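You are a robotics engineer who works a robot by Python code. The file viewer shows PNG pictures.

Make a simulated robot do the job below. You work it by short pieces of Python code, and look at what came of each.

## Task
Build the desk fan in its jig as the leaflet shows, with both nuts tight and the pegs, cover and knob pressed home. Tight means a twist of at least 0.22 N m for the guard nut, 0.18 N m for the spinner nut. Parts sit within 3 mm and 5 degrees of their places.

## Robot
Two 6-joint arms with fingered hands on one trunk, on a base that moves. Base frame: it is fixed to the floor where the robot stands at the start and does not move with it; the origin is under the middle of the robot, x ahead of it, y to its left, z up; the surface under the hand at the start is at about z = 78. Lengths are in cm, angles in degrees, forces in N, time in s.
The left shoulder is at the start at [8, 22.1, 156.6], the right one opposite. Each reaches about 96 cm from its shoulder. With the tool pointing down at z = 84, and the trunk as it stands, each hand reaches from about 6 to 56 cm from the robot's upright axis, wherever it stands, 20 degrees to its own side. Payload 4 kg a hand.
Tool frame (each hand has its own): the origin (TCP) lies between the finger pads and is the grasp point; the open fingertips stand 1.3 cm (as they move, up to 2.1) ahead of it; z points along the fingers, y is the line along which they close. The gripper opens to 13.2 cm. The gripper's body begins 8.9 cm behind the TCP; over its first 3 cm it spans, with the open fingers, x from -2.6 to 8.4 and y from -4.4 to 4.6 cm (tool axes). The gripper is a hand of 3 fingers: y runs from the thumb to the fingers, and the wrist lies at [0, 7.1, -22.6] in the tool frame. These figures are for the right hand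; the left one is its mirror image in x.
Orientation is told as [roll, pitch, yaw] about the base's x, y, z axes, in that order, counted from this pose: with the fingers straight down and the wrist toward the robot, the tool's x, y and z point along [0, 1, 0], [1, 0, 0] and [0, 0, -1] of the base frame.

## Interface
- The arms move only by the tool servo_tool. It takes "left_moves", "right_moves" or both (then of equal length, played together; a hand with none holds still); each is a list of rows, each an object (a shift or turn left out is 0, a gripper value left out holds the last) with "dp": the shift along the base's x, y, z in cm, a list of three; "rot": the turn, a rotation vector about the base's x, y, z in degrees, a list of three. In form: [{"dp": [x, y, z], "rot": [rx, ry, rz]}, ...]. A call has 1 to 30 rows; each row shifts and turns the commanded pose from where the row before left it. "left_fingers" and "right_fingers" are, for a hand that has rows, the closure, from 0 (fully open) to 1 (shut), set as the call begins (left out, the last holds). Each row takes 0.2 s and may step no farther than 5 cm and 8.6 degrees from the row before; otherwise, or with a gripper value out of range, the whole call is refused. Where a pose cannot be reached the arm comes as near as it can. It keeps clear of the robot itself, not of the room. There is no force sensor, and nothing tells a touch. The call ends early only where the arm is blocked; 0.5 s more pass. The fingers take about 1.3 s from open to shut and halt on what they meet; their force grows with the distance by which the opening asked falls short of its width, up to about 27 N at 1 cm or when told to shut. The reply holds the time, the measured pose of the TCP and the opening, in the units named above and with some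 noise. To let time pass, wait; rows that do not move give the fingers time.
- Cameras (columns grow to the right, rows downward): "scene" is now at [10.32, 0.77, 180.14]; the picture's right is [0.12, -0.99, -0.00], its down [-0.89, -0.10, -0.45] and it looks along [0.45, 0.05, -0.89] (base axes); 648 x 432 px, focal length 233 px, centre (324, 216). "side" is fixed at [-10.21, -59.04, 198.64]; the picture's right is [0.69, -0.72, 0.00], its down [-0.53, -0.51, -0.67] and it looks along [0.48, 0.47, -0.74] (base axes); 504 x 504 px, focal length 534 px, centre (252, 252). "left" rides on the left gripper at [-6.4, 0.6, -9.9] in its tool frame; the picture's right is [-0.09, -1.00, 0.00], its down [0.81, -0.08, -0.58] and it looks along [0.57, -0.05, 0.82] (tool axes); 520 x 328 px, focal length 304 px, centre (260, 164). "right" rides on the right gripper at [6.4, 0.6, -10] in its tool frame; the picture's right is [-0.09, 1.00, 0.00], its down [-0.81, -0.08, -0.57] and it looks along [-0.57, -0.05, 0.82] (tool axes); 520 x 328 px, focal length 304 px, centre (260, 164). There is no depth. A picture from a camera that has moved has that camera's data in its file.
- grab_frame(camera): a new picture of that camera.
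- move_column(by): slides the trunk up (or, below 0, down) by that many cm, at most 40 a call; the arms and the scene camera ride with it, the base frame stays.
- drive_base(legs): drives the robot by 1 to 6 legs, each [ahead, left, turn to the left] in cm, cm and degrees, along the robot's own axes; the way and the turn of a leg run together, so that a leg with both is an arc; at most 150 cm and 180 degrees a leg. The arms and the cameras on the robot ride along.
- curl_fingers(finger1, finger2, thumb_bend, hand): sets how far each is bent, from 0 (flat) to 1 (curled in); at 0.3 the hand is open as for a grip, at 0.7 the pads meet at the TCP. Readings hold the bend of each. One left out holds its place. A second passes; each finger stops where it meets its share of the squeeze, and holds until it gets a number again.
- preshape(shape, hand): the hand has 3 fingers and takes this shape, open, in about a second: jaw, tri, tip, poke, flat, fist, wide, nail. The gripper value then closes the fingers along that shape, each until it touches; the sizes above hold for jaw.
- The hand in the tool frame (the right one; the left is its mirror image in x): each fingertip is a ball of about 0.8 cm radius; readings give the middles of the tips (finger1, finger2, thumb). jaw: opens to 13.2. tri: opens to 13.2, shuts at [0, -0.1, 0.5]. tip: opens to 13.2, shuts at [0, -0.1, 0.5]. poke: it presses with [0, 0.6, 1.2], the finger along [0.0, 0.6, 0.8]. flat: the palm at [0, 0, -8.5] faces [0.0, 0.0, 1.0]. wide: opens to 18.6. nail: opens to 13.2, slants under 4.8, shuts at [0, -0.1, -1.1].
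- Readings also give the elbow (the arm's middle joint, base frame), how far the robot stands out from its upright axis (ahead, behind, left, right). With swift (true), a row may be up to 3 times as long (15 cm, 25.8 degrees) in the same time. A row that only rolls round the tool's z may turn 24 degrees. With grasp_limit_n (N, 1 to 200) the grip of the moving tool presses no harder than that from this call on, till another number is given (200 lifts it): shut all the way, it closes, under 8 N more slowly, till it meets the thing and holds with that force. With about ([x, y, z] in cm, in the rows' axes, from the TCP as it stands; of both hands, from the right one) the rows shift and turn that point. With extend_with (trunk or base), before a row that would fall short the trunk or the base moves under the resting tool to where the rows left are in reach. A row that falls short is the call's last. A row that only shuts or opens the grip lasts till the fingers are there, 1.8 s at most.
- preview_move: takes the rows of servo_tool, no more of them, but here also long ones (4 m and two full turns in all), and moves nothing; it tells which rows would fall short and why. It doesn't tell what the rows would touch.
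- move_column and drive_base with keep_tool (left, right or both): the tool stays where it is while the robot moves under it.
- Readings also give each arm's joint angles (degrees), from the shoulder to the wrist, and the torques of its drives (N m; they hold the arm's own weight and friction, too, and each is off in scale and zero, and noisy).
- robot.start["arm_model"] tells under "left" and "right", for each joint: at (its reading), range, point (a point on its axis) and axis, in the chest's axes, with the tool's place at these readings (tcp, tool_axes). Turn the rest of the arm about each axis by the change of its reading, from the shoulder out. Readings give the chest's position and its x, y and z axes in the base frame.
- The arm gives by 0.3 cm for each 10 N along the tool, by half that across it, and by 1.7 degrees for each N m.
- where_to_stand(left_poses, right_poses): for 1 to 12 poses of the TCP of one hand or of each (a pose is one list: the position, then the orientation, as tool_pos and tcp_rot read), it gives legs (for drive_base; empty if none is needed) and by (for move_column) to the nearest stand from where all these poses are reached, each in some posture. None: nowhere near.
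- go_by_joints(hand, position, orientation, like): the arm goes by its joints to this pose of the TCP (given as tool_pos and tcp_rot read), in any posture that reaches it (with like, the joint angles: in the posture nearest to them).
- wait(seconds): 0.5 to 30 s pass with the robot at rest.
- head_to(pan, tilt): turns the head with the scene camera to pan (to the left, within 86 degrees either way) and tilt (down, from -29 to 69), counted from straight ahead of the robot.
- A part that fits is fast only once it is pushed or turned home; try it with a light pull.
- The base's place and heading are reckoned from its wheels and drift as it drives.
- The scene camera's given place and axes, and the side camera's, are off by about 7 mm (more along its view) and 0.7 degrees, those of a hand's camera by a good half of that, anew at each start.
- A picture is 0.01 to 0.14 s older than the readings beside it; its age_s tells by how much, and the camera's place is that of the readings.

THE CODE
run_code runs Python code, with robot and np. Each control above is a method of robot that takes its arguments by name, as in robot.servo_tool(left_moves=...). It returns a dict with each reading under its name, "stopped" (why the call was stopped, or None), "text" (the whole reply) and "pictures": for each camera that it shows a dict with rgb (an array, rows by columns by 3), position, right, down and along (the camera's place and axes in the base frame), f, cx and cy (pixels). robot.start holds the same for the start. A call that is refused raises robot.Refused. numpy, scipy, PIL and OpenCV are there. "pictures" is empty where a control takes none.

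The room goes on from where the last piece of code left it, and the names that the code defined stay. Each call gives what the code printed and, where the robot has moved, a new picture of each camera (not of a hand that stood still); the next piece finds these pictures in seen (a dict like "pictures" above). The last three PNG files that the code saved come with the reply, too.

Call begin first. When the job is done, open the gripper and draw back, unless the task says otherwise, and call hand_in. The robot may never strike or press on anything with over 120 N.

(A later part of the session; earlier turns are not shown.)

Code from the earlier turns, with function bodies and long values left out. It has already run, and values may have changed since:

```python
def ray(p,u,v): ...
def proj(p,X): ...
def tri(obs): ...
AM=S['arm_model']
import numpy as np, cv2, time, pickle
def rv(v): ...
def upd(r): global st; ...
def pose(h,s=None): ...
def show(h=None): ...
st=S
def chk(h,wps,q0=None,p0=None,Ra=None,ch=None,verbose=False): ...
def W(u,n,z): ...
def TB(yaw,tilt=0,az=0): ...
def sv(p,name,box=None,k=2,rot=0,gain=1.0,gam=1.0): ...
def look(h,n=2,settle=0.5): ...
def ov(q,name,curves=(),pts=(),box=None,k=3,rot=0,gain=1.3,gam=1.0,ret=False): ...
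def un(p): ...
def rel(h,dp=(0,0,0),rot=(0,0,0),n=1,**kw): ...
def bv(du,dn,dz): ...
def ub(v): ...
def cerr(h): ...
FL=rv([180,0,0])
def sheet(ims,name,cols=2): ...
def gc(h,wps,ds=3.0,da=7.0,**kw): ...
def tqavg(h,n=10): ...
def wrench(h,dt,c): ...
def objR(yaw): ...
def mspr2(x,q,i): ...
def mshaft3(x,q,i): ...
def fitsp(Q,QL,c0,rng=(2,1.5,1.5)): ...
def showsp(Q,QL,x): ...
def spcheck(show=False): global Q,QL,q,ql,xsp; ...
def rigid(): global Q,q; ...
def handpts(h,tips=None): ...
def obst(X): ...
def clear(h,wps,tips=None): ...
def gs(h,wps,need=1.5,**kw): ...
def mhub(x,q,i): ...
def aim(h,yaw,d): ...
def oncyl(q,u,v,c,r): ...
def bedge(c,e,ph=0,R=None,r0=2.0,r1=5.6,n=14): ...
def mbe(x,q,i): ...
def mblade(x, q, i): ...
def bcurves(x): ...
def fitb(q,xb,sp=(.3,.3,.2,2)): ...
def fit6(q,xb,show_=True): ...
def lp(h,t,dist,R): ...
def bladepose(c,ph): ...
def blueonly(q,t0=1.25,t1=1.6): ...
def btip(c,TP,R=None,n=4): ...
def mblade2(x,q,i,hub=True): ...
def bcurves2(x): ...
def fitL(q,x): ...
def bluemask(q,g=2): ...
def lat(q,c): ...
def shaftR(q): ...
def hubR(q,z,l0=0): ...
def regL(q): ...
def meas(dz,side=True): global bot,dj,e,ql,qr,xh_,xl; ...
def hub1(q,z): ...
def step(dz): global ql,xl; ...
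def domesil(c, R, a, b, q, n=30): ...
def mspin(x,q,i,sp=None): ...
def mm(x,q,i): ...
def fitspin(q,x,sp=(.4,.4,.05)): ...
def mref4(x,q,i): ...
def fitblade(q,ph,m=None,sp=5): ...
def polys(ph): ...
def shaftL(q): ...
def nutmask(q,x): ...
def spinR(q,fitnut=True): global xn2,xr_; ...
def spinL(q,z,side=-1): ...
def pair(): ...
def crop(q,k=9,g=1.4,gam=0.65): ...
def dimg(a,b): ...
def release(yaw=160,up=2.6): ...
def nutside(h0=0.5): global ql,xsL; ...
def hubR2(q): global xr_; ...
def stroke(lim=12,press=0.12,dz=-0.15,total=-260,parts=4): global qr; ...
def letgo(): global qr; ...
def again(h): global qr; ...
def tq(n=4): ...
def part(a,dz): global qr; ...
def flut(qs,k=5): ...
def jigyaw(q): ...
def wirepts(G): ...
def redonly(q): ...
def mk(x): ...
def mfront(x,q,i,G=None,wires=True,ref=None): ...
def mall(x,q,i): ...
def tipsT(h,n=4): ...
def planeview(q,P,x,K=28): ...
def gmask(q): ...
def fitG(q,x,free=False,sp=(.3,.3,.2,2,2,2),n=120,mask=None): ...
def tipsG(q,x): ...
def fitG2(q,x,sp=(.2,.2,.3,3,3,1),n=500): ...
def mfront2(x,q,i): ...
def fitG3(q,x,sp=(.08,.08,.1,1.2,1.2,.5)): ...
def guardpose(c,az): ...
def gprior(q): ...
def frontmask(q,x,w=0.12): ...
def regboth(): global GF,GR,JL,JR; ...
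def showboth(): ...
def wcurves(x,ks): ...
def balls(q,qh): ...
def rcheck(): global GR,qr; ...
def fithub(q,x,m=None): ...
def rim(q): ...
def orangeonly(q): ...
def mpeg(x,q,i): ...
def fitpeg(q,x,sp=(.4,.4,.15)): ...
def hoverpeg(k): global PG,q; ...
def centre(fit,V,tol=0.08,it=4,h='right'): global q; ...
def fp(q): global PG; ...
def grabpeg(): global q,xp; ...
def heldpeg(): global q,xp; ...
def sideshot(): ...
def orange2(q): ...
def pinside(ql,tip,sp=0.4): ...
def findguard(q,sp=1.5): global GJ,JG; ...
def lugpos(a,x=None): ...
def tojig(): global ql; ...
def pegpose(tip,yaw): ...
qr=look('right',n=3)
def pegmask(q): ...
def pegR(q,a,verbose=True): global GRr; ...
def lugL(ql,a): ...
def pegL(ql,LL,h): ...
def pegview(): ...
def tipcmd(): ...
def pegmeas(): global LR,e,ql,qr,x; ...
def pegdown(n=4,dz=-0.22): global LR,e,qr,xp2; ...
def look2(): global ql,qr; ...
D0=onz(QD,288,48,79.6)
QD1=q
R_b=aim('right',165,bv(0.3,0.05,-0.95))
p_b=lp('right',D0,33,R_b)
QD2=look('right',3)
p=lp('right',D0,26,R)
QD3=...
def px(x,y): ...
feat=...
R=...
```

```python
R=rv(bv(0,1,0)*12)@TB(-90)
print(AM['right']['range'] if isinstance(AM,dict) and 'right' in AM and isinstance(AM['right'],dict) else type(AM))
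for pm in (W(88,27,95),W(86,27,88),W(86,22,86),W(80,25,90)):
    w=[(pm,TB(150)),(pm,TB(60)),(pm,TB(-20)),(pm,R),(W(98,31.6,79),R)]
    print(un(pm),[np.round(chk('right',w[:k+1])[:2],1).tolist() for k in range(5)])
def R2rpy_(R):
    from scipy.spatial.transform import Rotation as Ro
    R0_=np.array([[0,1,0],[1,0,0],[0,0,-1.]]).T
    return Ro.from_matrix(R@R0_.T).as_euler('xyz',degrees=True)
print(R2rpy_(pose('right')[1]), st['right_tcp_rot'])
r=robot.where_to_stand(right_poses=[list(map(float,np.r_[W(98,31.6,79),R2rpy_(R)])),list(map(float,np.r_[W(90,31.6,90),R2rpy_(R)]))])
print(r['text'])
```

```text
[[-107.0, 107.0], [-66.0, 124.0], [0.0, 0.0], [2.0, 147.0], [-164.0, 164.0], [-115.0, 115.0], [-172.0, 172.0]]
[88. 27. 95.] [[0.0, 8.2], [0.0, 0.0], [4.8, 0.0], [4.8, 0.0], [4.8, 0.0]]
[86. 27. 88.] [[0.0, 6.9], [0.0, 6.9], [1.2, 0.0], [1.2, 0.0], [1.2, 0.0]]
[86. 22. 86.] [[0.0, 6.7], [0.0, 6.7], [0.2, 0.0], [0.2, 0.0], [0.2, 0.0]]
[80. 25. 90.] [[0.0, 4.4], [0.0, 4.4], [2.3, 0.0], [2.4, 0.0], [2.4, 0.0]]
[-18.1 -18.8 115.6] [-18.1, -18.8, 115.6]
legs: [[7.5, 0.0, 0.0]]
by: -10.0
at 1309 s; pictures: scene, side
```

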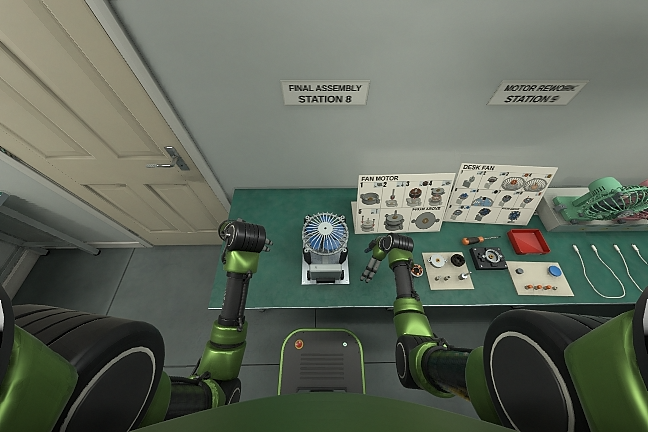

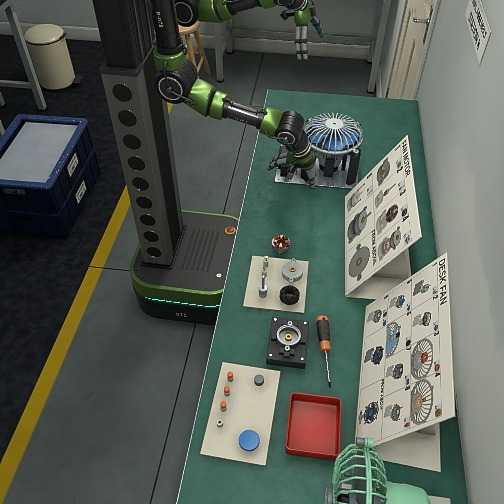

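```python
F_=rv(bv(-1,0,0)*20)
print(ub((F_@TB(0))[:,2]))
for pm in (W(86,28,95),W(86,24,92)):
    w=[(pm,TB(140)),(pm,F_@TB(80)),(pm,F_@TB(20)),(pm,F_@TB(-40)),(pm,R),(W(98,31.6,79),R)]
    print(un(pm),[np.round(chk('right',w[:k+1])[:2],1).tolist() for k in range(6)], chk('right',w)[2], clear('right',w[:5]))
```

```text
[ 0.    0.34 -0.94]
[86. 28. 95.] [[0.0, 8.6], [0.0, 8.6], [0.0, 4.9], [0.0, 2.2], [0.0, 2.2], [0.0, 2.2]] [  3.   9.   0.  47.  56. -72.  60.] 6.8
[86. 24. 92.] [[0.0, 8.4], [0.0, 8.4], [0.0, 8.4], [0.0, 8.0], [0.0, 7.4], [0.0, 7.4]] [  3.   9.   0.  47.  56. -72.  60.] 6.4
at 1309 s; pictures: none, as the robot has not moved
```

```python
pm=W(86,24,92)
gs('right',[(W(87,27,92),pose('right')[1]),(pm,TB(140)),(pm,F_@TB(80)),(pm,F_@TB(20)),(pm,F_@TB(-40)),(pm,R)],need=1.5)
def curl(h,f1=None,f2=None,th=None):
    kw={k:float(v) for k,v in (('finger1',f1),('finger2',f2),('thumb_bend',th)) if v is not None}
    r=robot.curl_fingers(hand=h,**kw); upd(r)
    print('curl',st[h+'_fingertips'],st[h+'_bend'])
    return r
for th in (0.2,0.1):
    curl('right',th=th)
curl('right',0.7,0.7)
curl('right',0.85,0.85)
curl('right',1.0,1.0)
show()
```

```text
Traceback (most recent call last):
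  File "code215", line 2, in <module>
    gs('right',[(W(87,27,92),pose('right')[1]),(pm,TB(140)),(pm,F_@TB(80)),(pm,F_@TB(20)),(pm,F_@TB(-40)),(pm,R)],need=1.5)
    ~~^^^^^^^^^^^^^^^^^^^^^^^^^^^^^^^^^^^^^^^^^^^^^^^^^^^^^^^^^^^^^^^^^^^^^^^^^^^^^^^^^^^^^^^^^^^^^^^^^^^^^^^^^^^^^^^^^^^^^
RuntimeError: unreachable (np.float64(1.57), np.float64(0.0), array([  27.,   -9.,    0.,   91.,   47., -106.,   67.]))
at 1309 s; pictures: none, as the robot has not moved
```

```python
gs('right',[(pm,TB(140)),(pm,F_@TB(80)),(pm,F_@TB(20)),(pm,F_@TB(-40)),(pm,R)],need=1.5)
def curl(h,f1=None,f2=None,th=None):
    kw={k:float(v) for k,v in (('finger1',f1),('finger2',f2),('thumb_bend',th)) if v is not None}
    r=robot.curl_fingers(hand=h,**kw); upd(r)
    print('curl',st[h+'_fingertips'],st[h+'_bend'])
    return r
for th in (0.2,0.1):
    curl('right',th=th)
curl('right',0.7,0.7)
curl('right',0.85,0.85)
curl('right',1.0,1.0)
show()
```

```text
curl [[1.16, 7.42, 0.46], [-1.21, 7.38, 0.61], [0.01, -8.52, -0.12]] [0.3, 0.3, 0.22]
curl [[1.16, 7.42, 0.46], [-1.21, 7.38, 0.61], [0.02, -9.55, -0.65]] [0.3, 0.3, 0.12]
curl [[1.16, 5.86, 1.01], [-1.21, 5.89, 1.03], [0.02, -9.55, -0.65]] [0.39, 0.39, 0.16]
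curl [[1.26, 4.05, 1.09], [-1.18, 4.16, 1.11], [0.02, -9.55, -0.65]] [0.49, 0.49, 0.16]
curl [[1.16, 2.24, 0.81], [-1.18, 2.2, 0.84], [0.02, -9.55, -0.65]] [0.61, 0.6, 0.16]
left pos [128.27, 54.32, 109.89] rot [16.9, 6.8, -164.5] open 13.09 q [-7.7, -15.5, 0.0, 127.6, -41.1, -83.6, -104.0] tq [1.25, 3.88, 1.06, 9.12, -0.54, 0.36, 0.14]
right pos [83.55, 31.56, 91.95] rot [0.0, 12.3, -143.6] open 10.34 q [27.0, -9.4, 0.0, 92.1, 47.2, -106.0, 67.0] tq [-0.08, 5.33, -0.12, 7.64, 0.67, -0.42, 0.13]
t 1324.0 base [81.97, 74.98, -53.5] chest [81.9, 74.85, 158.27]
at 1324 s; pictures: scene, right, side
```

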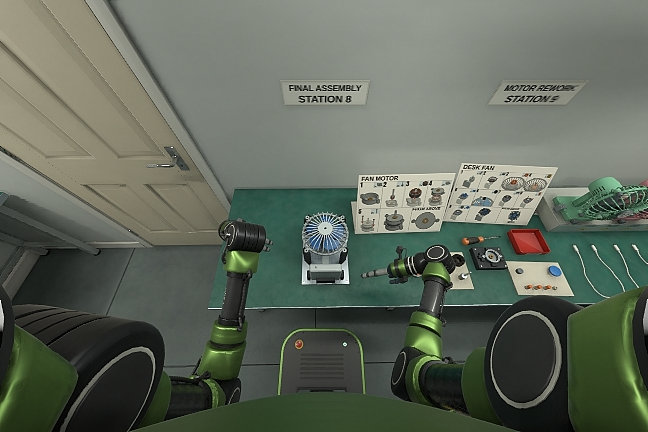

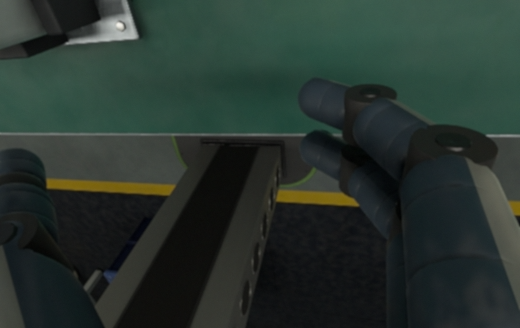

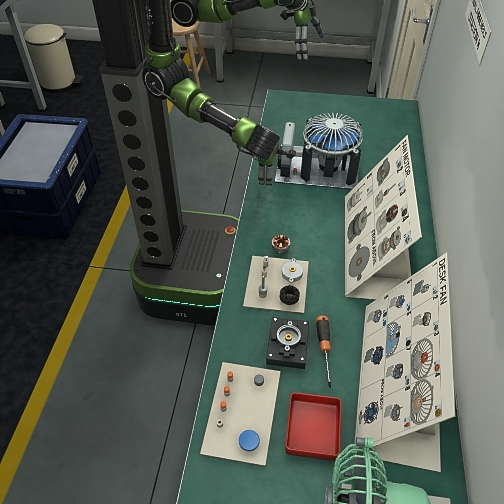

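```python
for i in range(6):
    upd(robot.wait(seconds=1.0)); print(st['right_fingertips'],st['right_bend'])
```

```text
[[1.19, 0.75, 0.33], [-1.21, 0.85, 0.31], [0.02, -9.55, -0.65]] [0.71, 0.71, 0.16]
[[1.08, -0.37, -0.29], [-1.22, -0.38, -0.3], [0.02, -9.55, -0.65]] [0.77, 0.77, 0.16]
[[1.18, -1.59, -1.17], [-1.18, -1.56, -1.25], [0.02, -9.55, -0.65]] [0.84, 0.84, 0.16]
[[1.14, -1.97, -1.84], [-1.23, -2.09, -1.86], [0.02, -9.55, -0.65]] [0.87, 0.87, 0.16]
[[1.19, -2.07, -2.32], [-1.22, -2.24, -2.32], [0.02, -9.55, -0.65]] [0.9, 0.9, 0.16]
[[1.19, -2.2, -2.81], [-1.22, -2.33, -2.72], [0.02, -9.55, -0.65]] [0.93, 0.92, 0.16]
at 1330 s; pictures: scene, right, side
```

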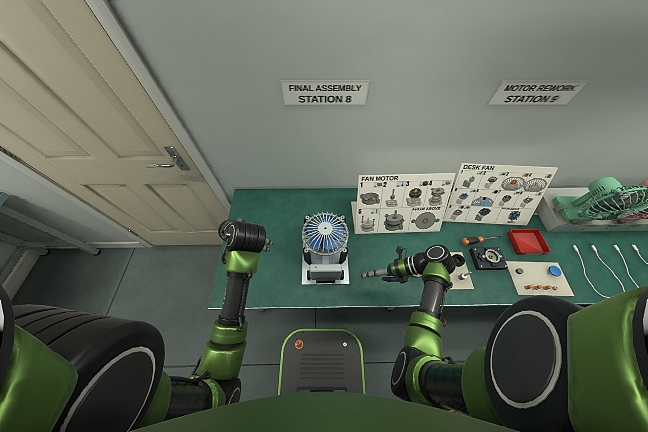

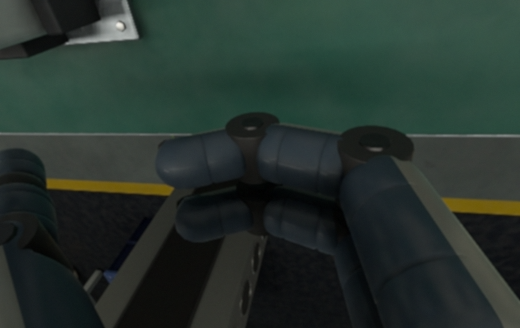

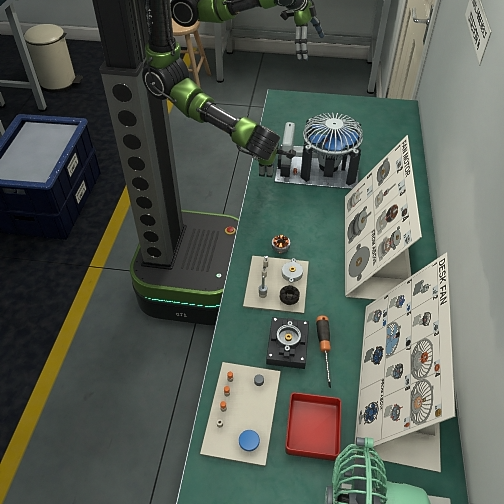

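```python
for i in range(3): upd(robot.wait(seconds=1.0))
print(st['right_fingertips'],st['right_bend'])
q=look('right',2)
sv(q,'a.png',k=2,gain=2.5)
def toolpt(q,u_,v_,xpl):
    o,d=ray(q,u_,v_)
    o=q['tR'].T@(o-q['tp']); d=q['tR'].T@d
    s=(xpl-o[0])/d[0]; return np.round(o+s*d,2)
print(toolpt(q,252,125,2.1),toolpt(q,375,145,2.2),toolpt(q,12,232,0.9))
print(FL)
print(np.round(handpts('right',None),1).tolist())
```

```text
[[1.24, -2.21, -4.19], [-1.2, -2.16, -4.3], [0.02, -9.55, -0.65]] [0.99, 0.99, 0.16]
[ 2.1  -0.04 -2.89] [ 2.2   2.74 -4.53] [ 0.9  -6.11 -5.07]
[[ 1.  0.  0.]
 [ 0. -1. -0.]
 [ 0.  0. -1.]]
[[1.2, -2.2, -4.3, 1.0], [1.2, 1.5, -4.0, 1.1], [1.2, 4.6, -4.3, 1.3], [1.2, 3.6, -9.0, 1.5], [-1.2, -2.2, -4.3, 1.0], [-1.2, 1.5, -4.0, 1.1], [-1.2, 4.6, -4.3, 1.3], [-1.2, 3.6, -9.0, 1.5], [0.0, -9.6, -0.6, 1.0], [0.0, -8.4, -2.2, 1.1], [0.0, -6.6, -4.3, 1.3], [0.0, -3.6, -9.0, 1.5], [0.0, 0.0, -12.0, 4.8], [6.8, 0.6, -11.0, 2.0], [0.0, 2.6, -17.0, 4.5], [0.0, 7.1, -22.6, 6.0]]
at 1333 s; pictures: scene, right, side, a.png
```

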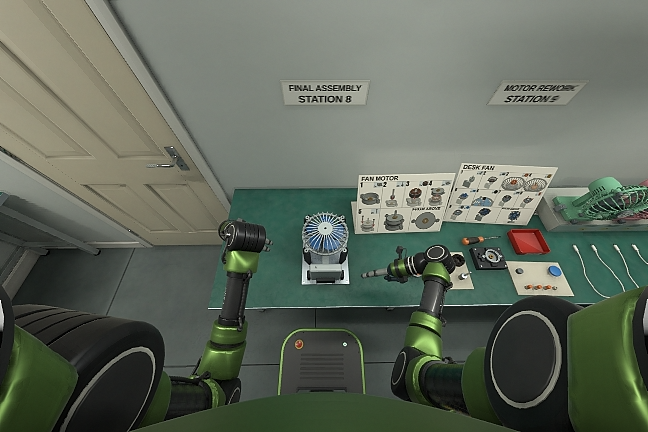

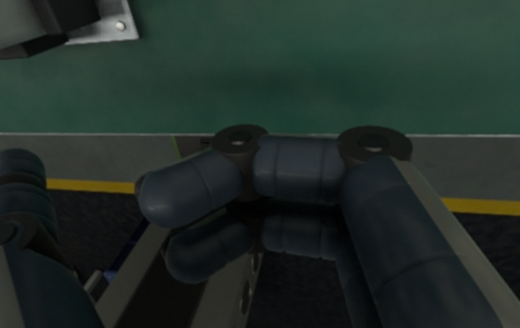

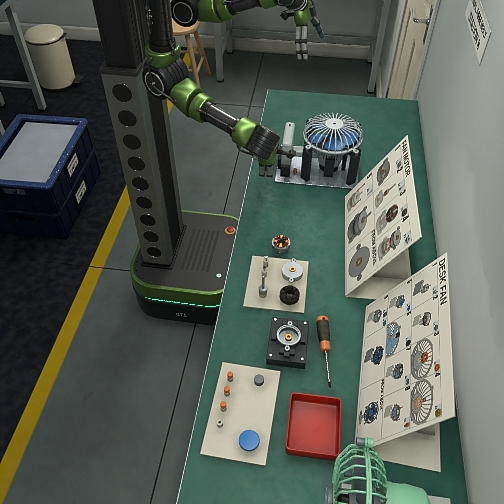

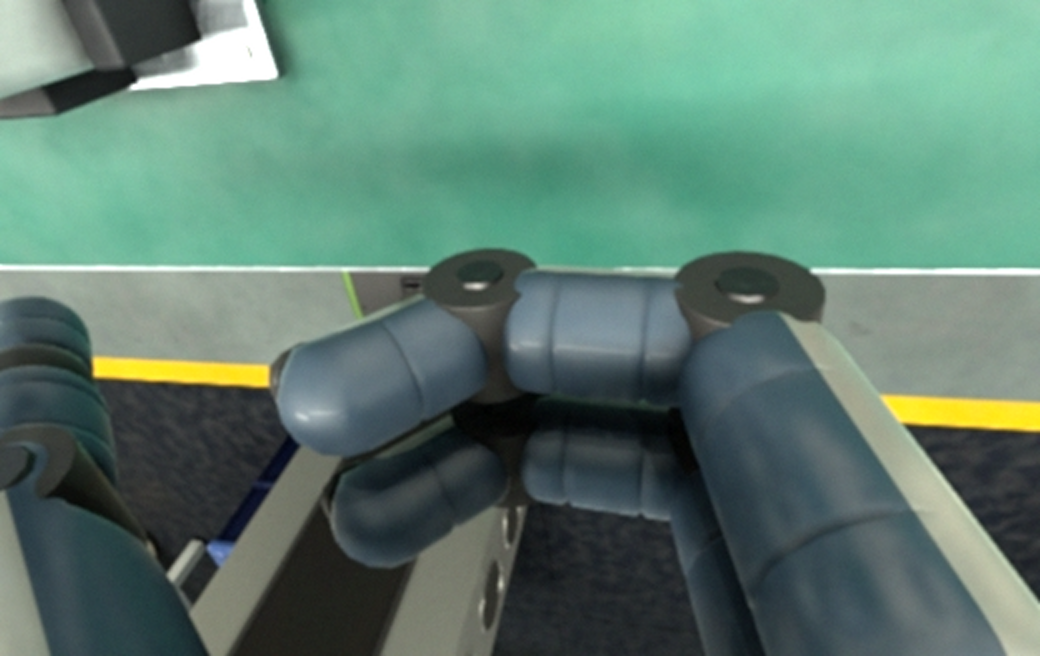

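```python
for yaw in (0,-20,-40,-60):
  for d in (bv(-0.12,0.02,-1),bv(-0.2,0.04,-1)):
    RLv=aim('left',yaw,d)
    p=lp('left',D0,31,RLv)
    w=[(p+[0,0,5],RLv),(p,RLv)]
    print(yaw,un(p),clear('left',w),chk('left',w))
```

```text
0 [106.01  30.99  98.71] 0.1 (np.float64(6.52), np.float64(0.0), array([ -16.,    7.,    0.,   79.,   46., -113.,    8.]))
0 [107.49  30.61  98.49] -0.1 (np.float64(6.27), np.float64(0.0), array([ -12.,    6.,    0.,   79.,   47., -114.,    2.]))
-20 [106.04  30.85  98.7 ] 0.4 (np.float64(7.28), np.float64(0.0), array([ -18.,   11.,    0.,   73.,   36., -115.,  -11.]))
-20 [107.52  30.47  98.48] 0.5 (np.float64(6.86), np.float64(0.0), array([ -15.,   10.,    0.,   74.,   36., -115.,  -17.]))
-40 [106.11  30.73  98.69] 0.6 (np.float64(7.91), np.float64(0.0), array([ -21.,   41.,    0.,   22.,   17., -115.,  -41.]))
-40 [107.6   30.35  98.46] 0.9 (np.float64(7.3), np.float64(0.0), array([ -18.,   19.,    0.,   60.,   22., -115.,  -41.]))
-60 [106.22  30.64  98.68] 2.3 (np.float64(8.02), np.float64(0.0), array([ -25.,   52.,    0.,    2.,    3., -105.,  -55.]))
-60 [107.71  30.27  98.44] 2.0 (np.float64(7.19), np.float64(0.0), array([ -23.,   51.,    0.,    2.,    3., -103.,  -61.]))
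at 1333 s; pictures: none, as the robot has not moved
```

```python
res=[]
for yaw in (-170,-150,-130,-110,-90,20,50,80):
  for d in ((-0.45,0.1),(-0.2,0.1),(0.1,0.1)):
   for dist in (32,):
    RLv=aim('left',yaw,bv(d[0],d[1],-1))
    p=lp('left',D0,dist,RLv)
    w=[(p+[0,0,5],RLv),(p,RLv)]
    c=chk('left',w)
    print(yaw,d,un(p),clear('left',w),c[0],c[1],c[2],'wrist',un(p+RLv@np.array([0,7.1,-22.6])))
```

```text
-170 (-0.45, 0.1) [112.73  29.48  97.78] -0.8 0.0 21.3 [ -41.   -1.    0.   96.  -35.  -78. -131.] wrist [107.77  23.83 120.25]
-170 (-0.2, 0.1) [108.44  29.34  99.23] 0.9 0.0 19.6 [ -50.    9.    0.   84.  -45.  -89. -128.] wrist [ 98.48  23.95 120.04]
-170 (0.1, 0.1) [102.5   29.29  99.63] 1.8 0.0 10.8 [ -58.   29.    0.   50.  -54.  -97. -120.] wrist [ 86.75  24.43 116.65]
-150 (-0.45, 0.1) [112.69  29.37  97.79] -1.0 0.0 19.3 [ -38.    4.    0.   91.  -32.  -89. -123.] wrist [107.39  28.   120.83]
-150 (-0.2, 0.1) [108.4   29.22  99.23] 0.4 0.0 9.4 [ -46.   15.    0.   77.  -41.  -99. -117.] wrist [ 98.12  28.42 120.56]
-150 (0.1, 0.1) [102.45  29.16  99.62] 1.9 0.0 1.6 [ -54.   36.    0.   37.  -48. -104. -104.] wrist [ 86.48  29.31 117.11]
-130 (-0.45, 0.1) [112.62  29.27  97.81] 0.0 0.0 9.4 [ -34.    9.    0.   86.  -27.  -98. -114.] wrist [108.2   32.23 120.89]
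-130 (-0.2, 0.1) [108.32  29.11  99.24] -0.1 0.0 0.2 [ -42.   19.    0.   72.  -35. -108. -106.] wrist [ 99.2   32.82 120.78]
-130 (0.1, 0.1) [102.36  29.06  99.6 ] 1.9 2.76 0.0 [ -50.   42.    0.   27.  -38. -109.  -88.] wrist [ 87.88  33.9  117.71]
-110 (-0.45, 0.1) [112.53  29.19  97.84] 1.4 0.0 0.9 [ -29.   13.    0.   80.  -20. -106. -104.] wrist [110.23  36.14 120.37]
-110 (-0.2, 0.1) [108.21  29.04  99.25] 1.5 3.09 0.0 [ -37.   21.    0.   68.  -27. -115.  -94.] wrist [101.64  36.7  120.68]
-110 (0.1, 0.1) [102.24  29.    99.58] 2.4 5.54 0.0 [ -45.   55.    0.    2.  -26. -104.  -68.] wrist [ 90.71  37.67 118.37]
-90 (-0.45, 0.1) [112.42  29.15  97.89] 2.5 2.31 0.0 [ -24.   15.    0.   74.  -11. -113.  -92.] wrist [113.38  39.31 119.27]
-90 (-0.2, 0.1) [108.08  29.01  99.27] 3.3 5.59 0.0 [ -31.   22.    0.   63.  -15. -115.  -82.] wrist [105.25  39.63 120.26]
-90 (0.1, 0.1) [102.11  28.98  99.56] 4.2 7.75 0.0 [ -41.   55.    0.    2.  -15. -107.  -56.] wrist [ 94.61  40.23 119.02]
20 (-0.45, 0.1) [112.04  29.68  98.11] -1.0 5.64 0.0 [   0.   -5.    0.   82.   63. -105.    2.] wrist [132.8   28.93 109.49]
20 (-0.2, 0.1) [107.69  29.53  99.4 ] 0.7 5.27 0.0 [-12.  -6.   0.  93.  55. -99.  17.] wrist [125.36  29.   115.17]
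20 (0.1, 0.1) [101.74  29.49  99.58] 1.9 5.07 0.0 [-29.   0.   0.  94.  41. -97.  37.] wrist [113.98  29.29 119.86]
50 (-0.45, 0.1) [112.17  29.86  98.07] 0.2 6.32 0.0 [  -4.  -16.    0.   93. -105.   79. -155.] wrist [130.93  21.05 109.55]
50 (-0.2, 0.1) [107.82  29.71  99.39] -0.1 4.24 0.0 [-19. -16.   0. 101.  60. -70.  40.] wrist [123.9   21.46 114.71]
50 (0.1, 0.1) [101.85  29.66  99.61] 2.0 3.48 0.0 [-36.  -8.   0. 102.  36. -70.  63.] wrist [113.11  22.2  119.06]
80 (-0.45, 0.1) [112.36  29.93  97.99] 2.5 1.81 0.0 [ -19.  -23.    0.  101. -103.   41. -128.] wrist [125.75  15.66 111.34]
80 (-0.2, 0.1) [108.01  29.79  99.36] 2.1 5.81 0.0 [ -34.  -20.    0.  105. -136.   35. -100.] wrist [118.84  15.85 115.16]
80 (0.1, 0.1) [102.03  29.76  99.63] 2.8 9.63 0.0 [ -58.  -15.    0.   88.  -72.  -11. -172.] wrist [108.7   16.43 118.04]
at 1333 s; pictures: none, as the robot has not moved
```

```python
RLv=aim('left',-152,bv(-0.27,0.08,-1))
p=lp('left',D0,35,RLv)
w=[(p+[0,0,6],RLv),(p,RLv)]
print(un(p),clear('left',w),chk('left',w))
gs('left',w,need=1.5)
ql=look('left',3)
c=proj(ql,D0)
ov(ql,'a.png',pts=[W(102.84,31.63,79.4),W(104.67,31.55,79.6),W(101.6,29.7,83.05),W(102.07,33.63,78.9)],box=(int(c[0])-100,int(c[1])-80,int(c[0])+100,int(c[1])+80),k=5)
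```

```text
[110.49  29.42 101.83] 2.7 (np.float64(0.0), np.float64(8.2), array([ -43.,   11.,    0.,   88.,  -39.,  -99., -125.]))
at 1337 s; pictures: scene, left, side, a.png
```

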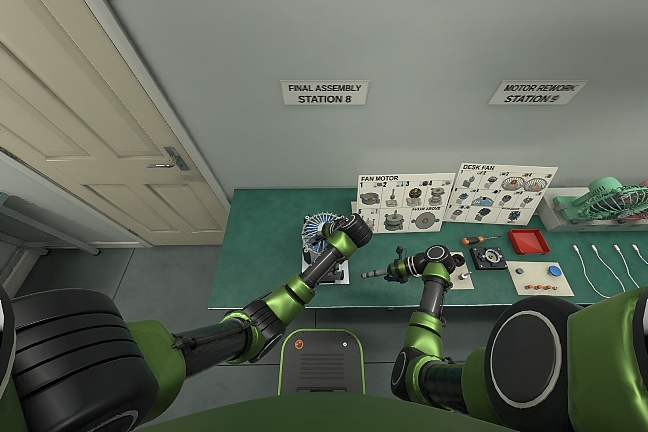

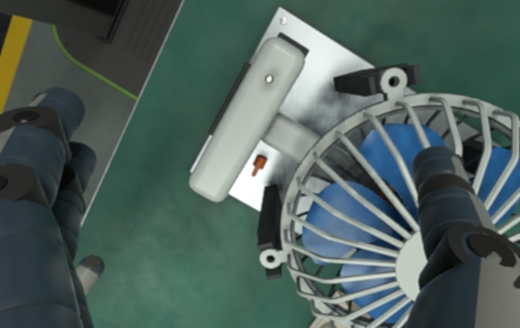

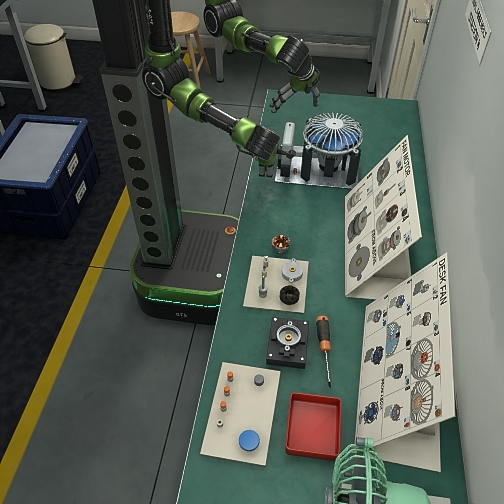

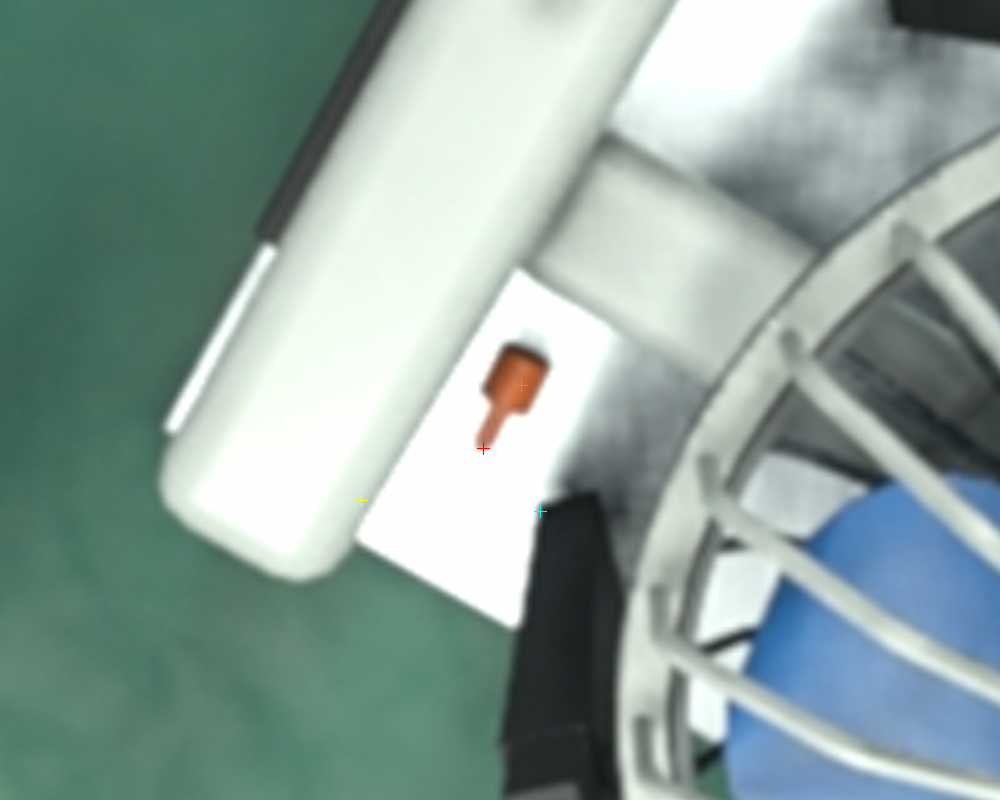

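```python
RD=rv(bv(0,1,0)*7)@TB(-90)
TH=np.array([0.02,-9.55,-0.65])
def thpose(u_,n_,z_,R=None): 
    R=RD if R is None else R
    return (W(u_,n_,z_)-R@TH,R)
def thnow(h='right',i=2):
    p,R=pose(h); return p+R@np.array(st[h+'_fingertips'][i])
w=[thpose(95,31.55,88),thpose(97,31.55,83),thpose(100.5,31.55,82.6)]
print(chk('right',w))
gc('right',w,ds=1.5)
def thview(name='a.png',extra=()):
    global ql,qr
    qr=look('right',1); ql=look('left',2)
    c=proj(ql,D0)
    print('thumb',un(thnow()),st['right_fingertips'][2],'cerr',cerr('right'))
    ov(ql,name,curves=balls(ql,qr)[2:],pts=list(extra),box=(int(c[0])-90,int(c[1])-50,int(c[0])+60,int(c[1])+100),k=6)
thview()
```

```text
(np.float64(0.0), np.float64(12.6), array([ 11.,   6.,   0.,  56.,  47., -79.,  63.]))
thumb [100.38  31.45  82.49] [0.02, -9.55, -0.65] cerr [-0.11 -0.09 -0.17  0.1   0.4   0.11]
at 1342 s; pictures: scene, right, side, a.png
```

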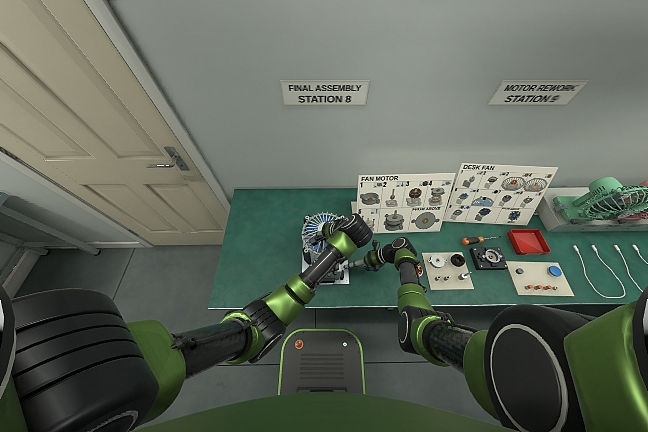

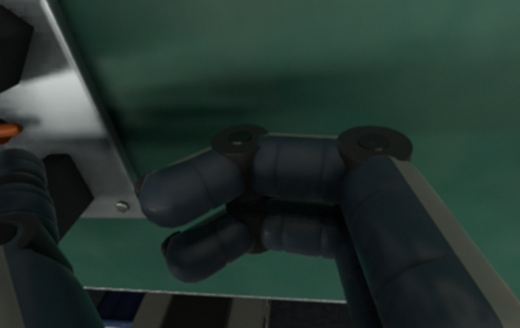

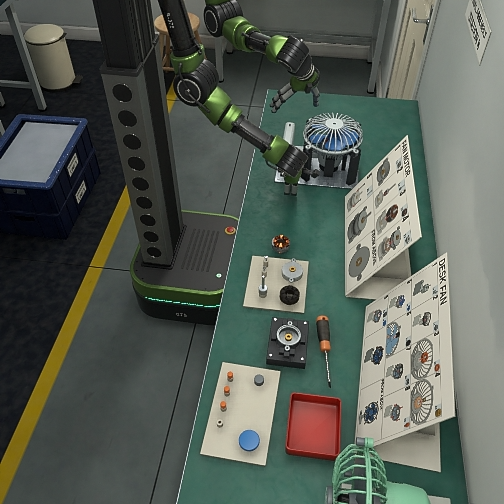

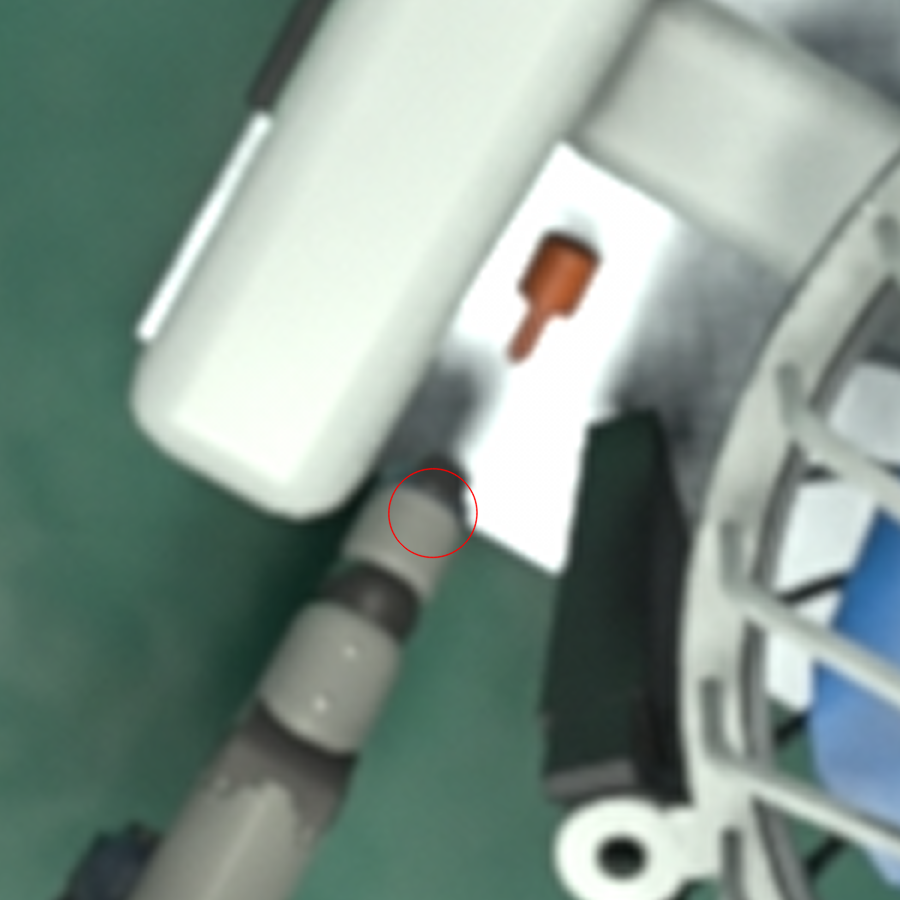

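```python
gc('right',[thpose(103.0,31.65,82.0)],ds=0.8)
thview('a.png')
gc('right',[thpose(105.1,31.65,81.8)],ds=0.6)
thview('b.png')
sv(qr,'c.png',box=(0,60,200,260),k=4,gain=2.5)
```

```text
thumb [102.86  31.46  82.1 ] [0.02, -9.55, -0.65] cerr [-0.12 -0.19  0.02  0.2   0.5   0.03]
thumb [105.03  31.38  81.95] [0.02, -9.55, -0.65] cerr [-0.05 -0.27  0.07  0.2   0.5   0.03]
at 1346 s; pictures: scene, right, side, a.png, b.png, c.png
```

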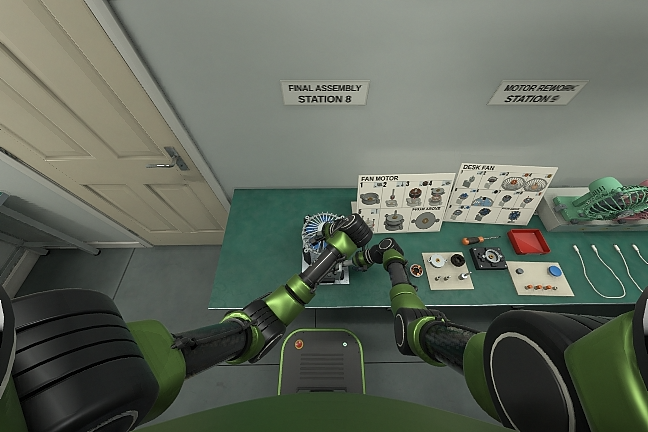

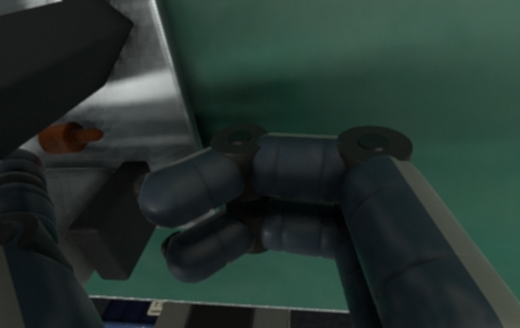

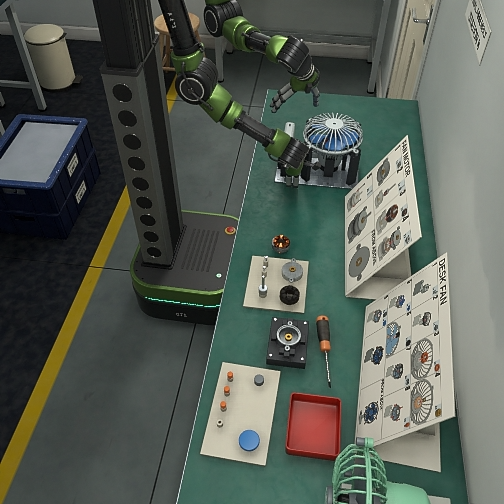

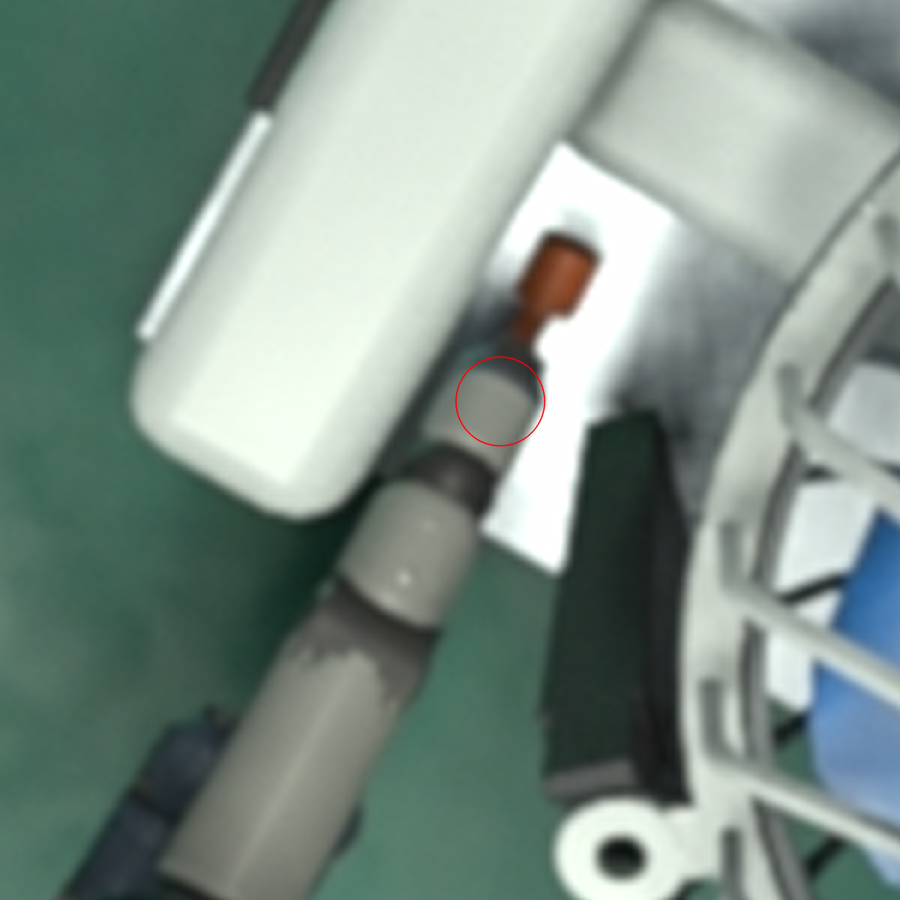

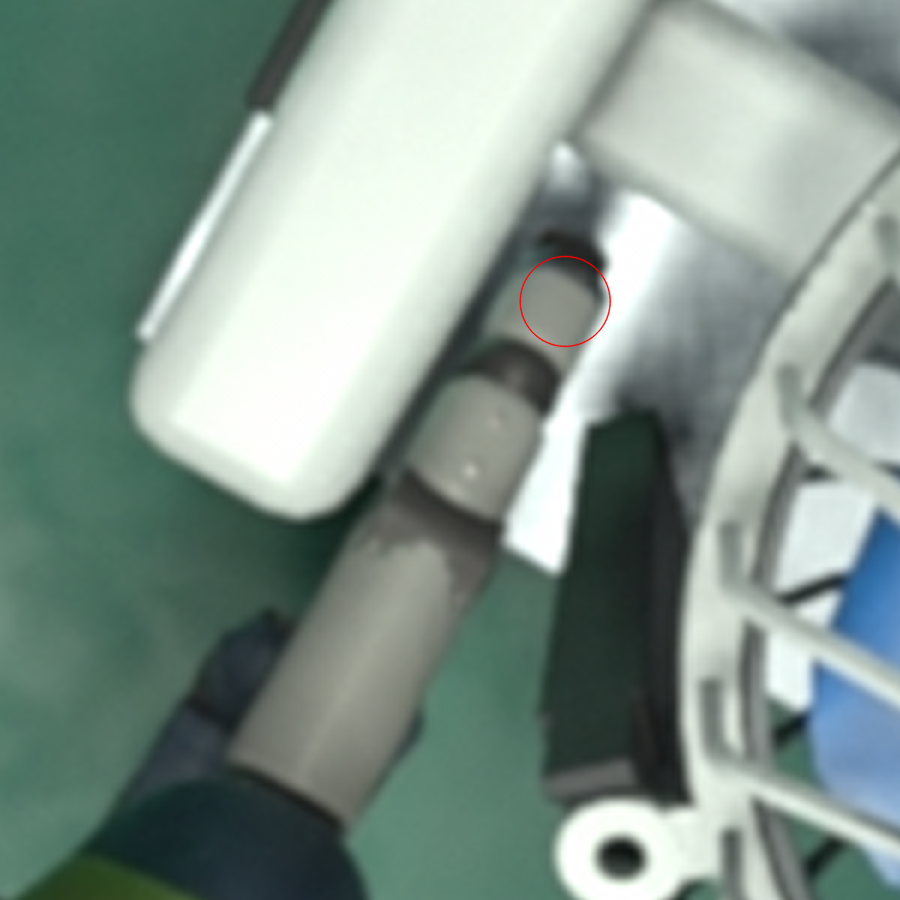

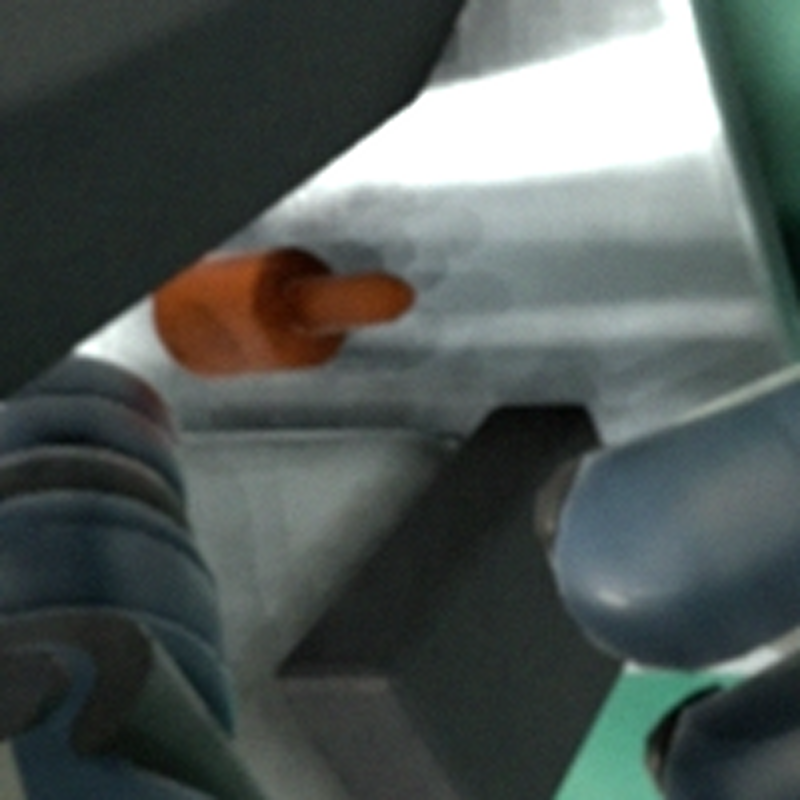

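```python
rel('right',dp=bv(0.1,0.08,-0.45),n=2)
t0=tqavg('right',5)
print(un(thnow()),st['right_fingertips'][2])
ims=[]
def tq1(n=3):
    t=tqavg('right',n); a=t[0] if isinstance(t,tuple) else t; b=t0[0] if isinstance(t0,tuple) else t0
    return np.round(wrench('right',a-b,thnow())[0],1)
for i in range(4):
    rel('right',dp=(0,0,-0.2),n=1)
    f=tq1(3)
    qr=look('right',1,0.5)
    print(i,un(thnow()),st['right_fingertips'][2],st['right_bend'],cerr('right')[:3],f)
    ims.append(ov(qr,'',box=(0,100,130,200),k=5,gain=2.5,ret=True))
sheet(ims,'a.png',2)
```

```text
[105.1   31.41  81.58] [0.02, -9.55, -0.65]
0 [105.14  31.56  81.29] [0.02, -9.55, -0.65] [1.0, 1.0, 0.16] [-0.05 -0.17  0.06] [ 0.8 -1.  -1.4  0.4 -0.   0.2]
1 [105.14  31.6   80.99] [0.02, -9.55, -0.65] [1.0, 1.0, 0.16] [-0.04 -0.13 -0.04] [ 0.6 -0.5 -1.2  0.3 -0.   0.2]
2 [105.14  31.48  80.9 ] [-0.01, -9.53, -0.7] [1.0, 1.0, 0.1] [-0.01 -0.21  0.01] [ 0.7 -0.9 -2.4  0.3 -0.   0.2]
3 [105.24  31.55  80.93] [0.05, -9.69, -0.91] [1.0, 1.0, 0.06] [-0.04 -0.19 -0.01] [ 0.8 -0.5 -2.8  0.2  0.   0.2]
at 1360 s; pictures: scene, right, side, a.png
```

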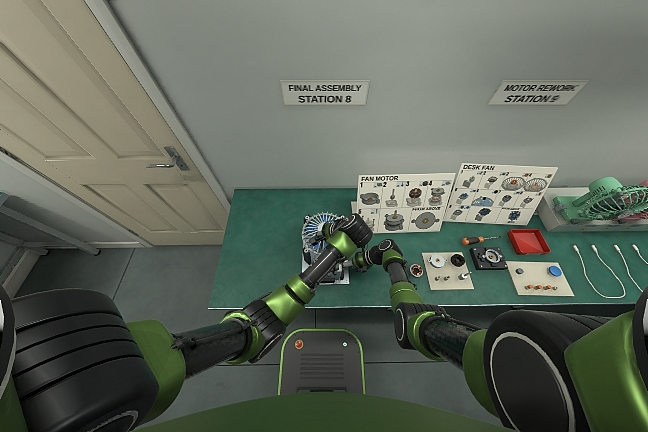

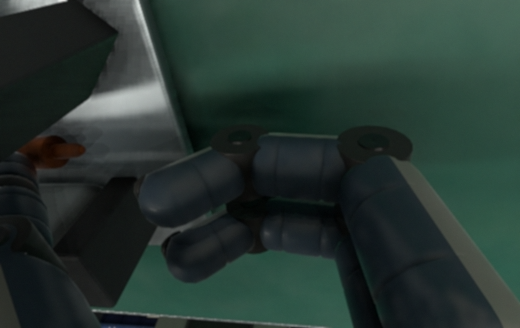

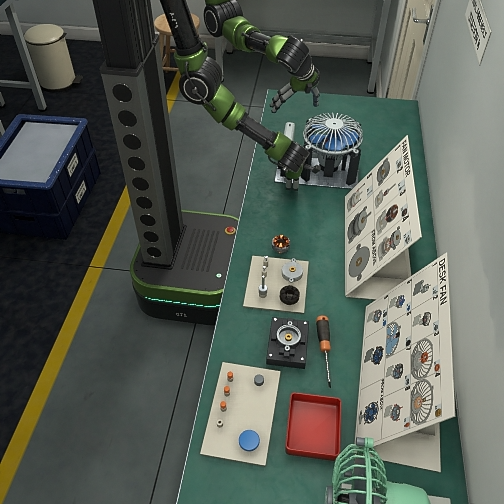

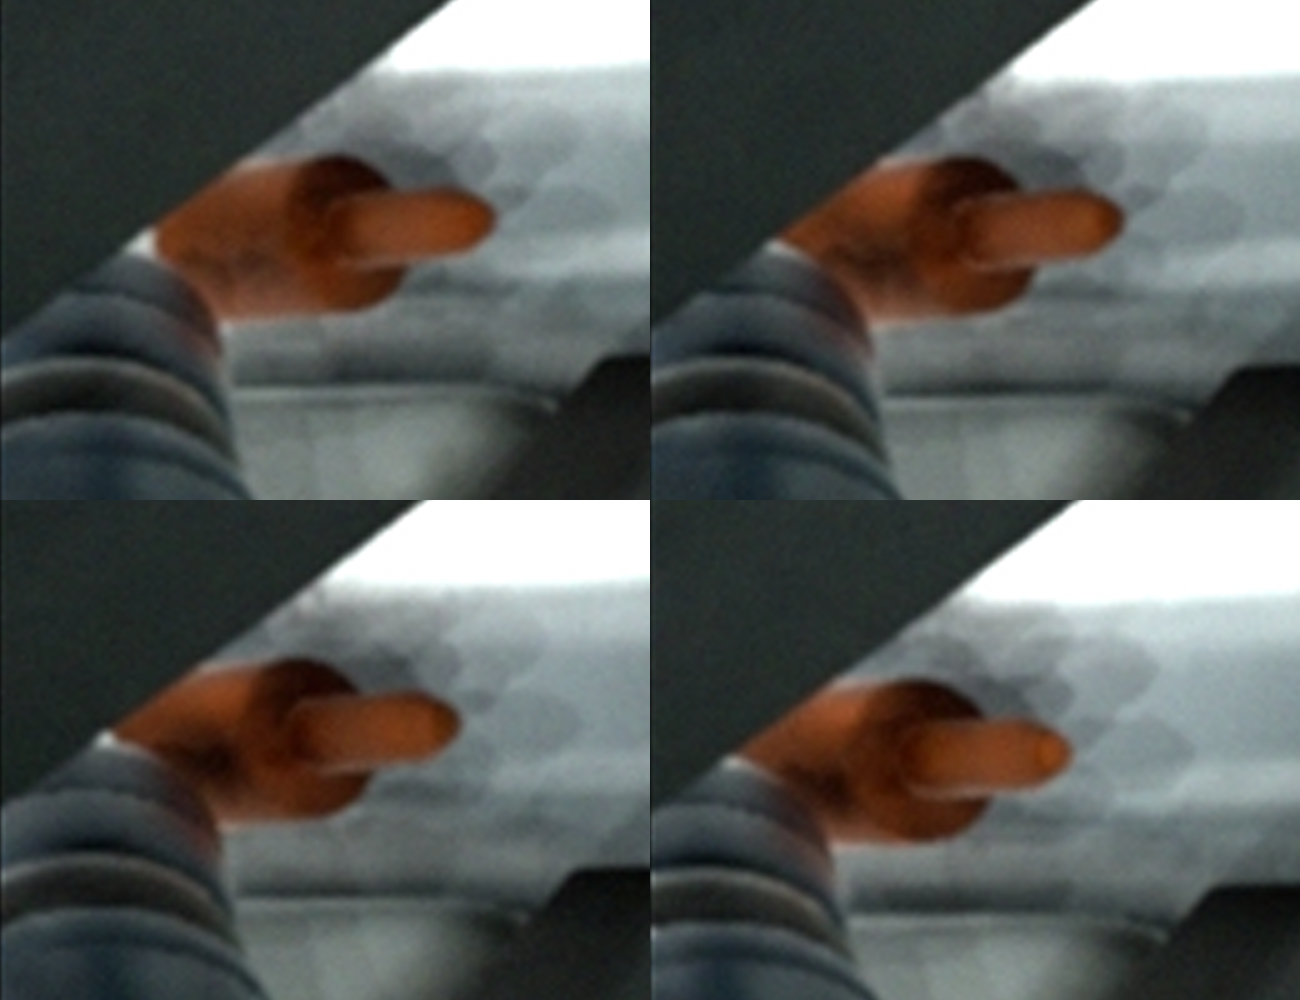

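```python
ims=[]
for i in range(4):
    rel('right',dp=bv(-0.6,0,0),n=3)
    qr=look('right',1,0.5)
    print(i,un(thnow()),st['right_fingertips'][2],st['right_bend'],cerr('right')[:3])
    ims.append(ov(qr,'',box=(0,100,130,200),k=5,gain=2.5,ret=True))
sheet(ims,'b.png',2)
thview('a.png')
```

```text
0 [104.61  31.61  81.02] [0.02, -9.8, -0.97] [1.0, 1.0, 0.21] [-0.17 -0.11  0.01]
1 [104.09  31.57  80.94] [0.02, -9.8, -0.97] [1.0, 1.0, 0.21] [-0.09 -0.14 -0.07]
2 [103.47  31.44  80.94] [0.02, -9.8, -0.97] [1.0, 1.0, 0.19] [-0.11 -0.27 -0.07]
3 [102.94  31.72  81.12] [0.02, -9.8, -0.97] [1.0, 1.0, 0.18] [-0.05  0.    0.12]
thumb [102.94  31.72  81.12] [0.02, -9.8, -0.97] cerr [-0.05  0.    0.12  0.1   0.6   0.11]
at 1367 s; pictures: scene, right, side, b.png, a.png
```

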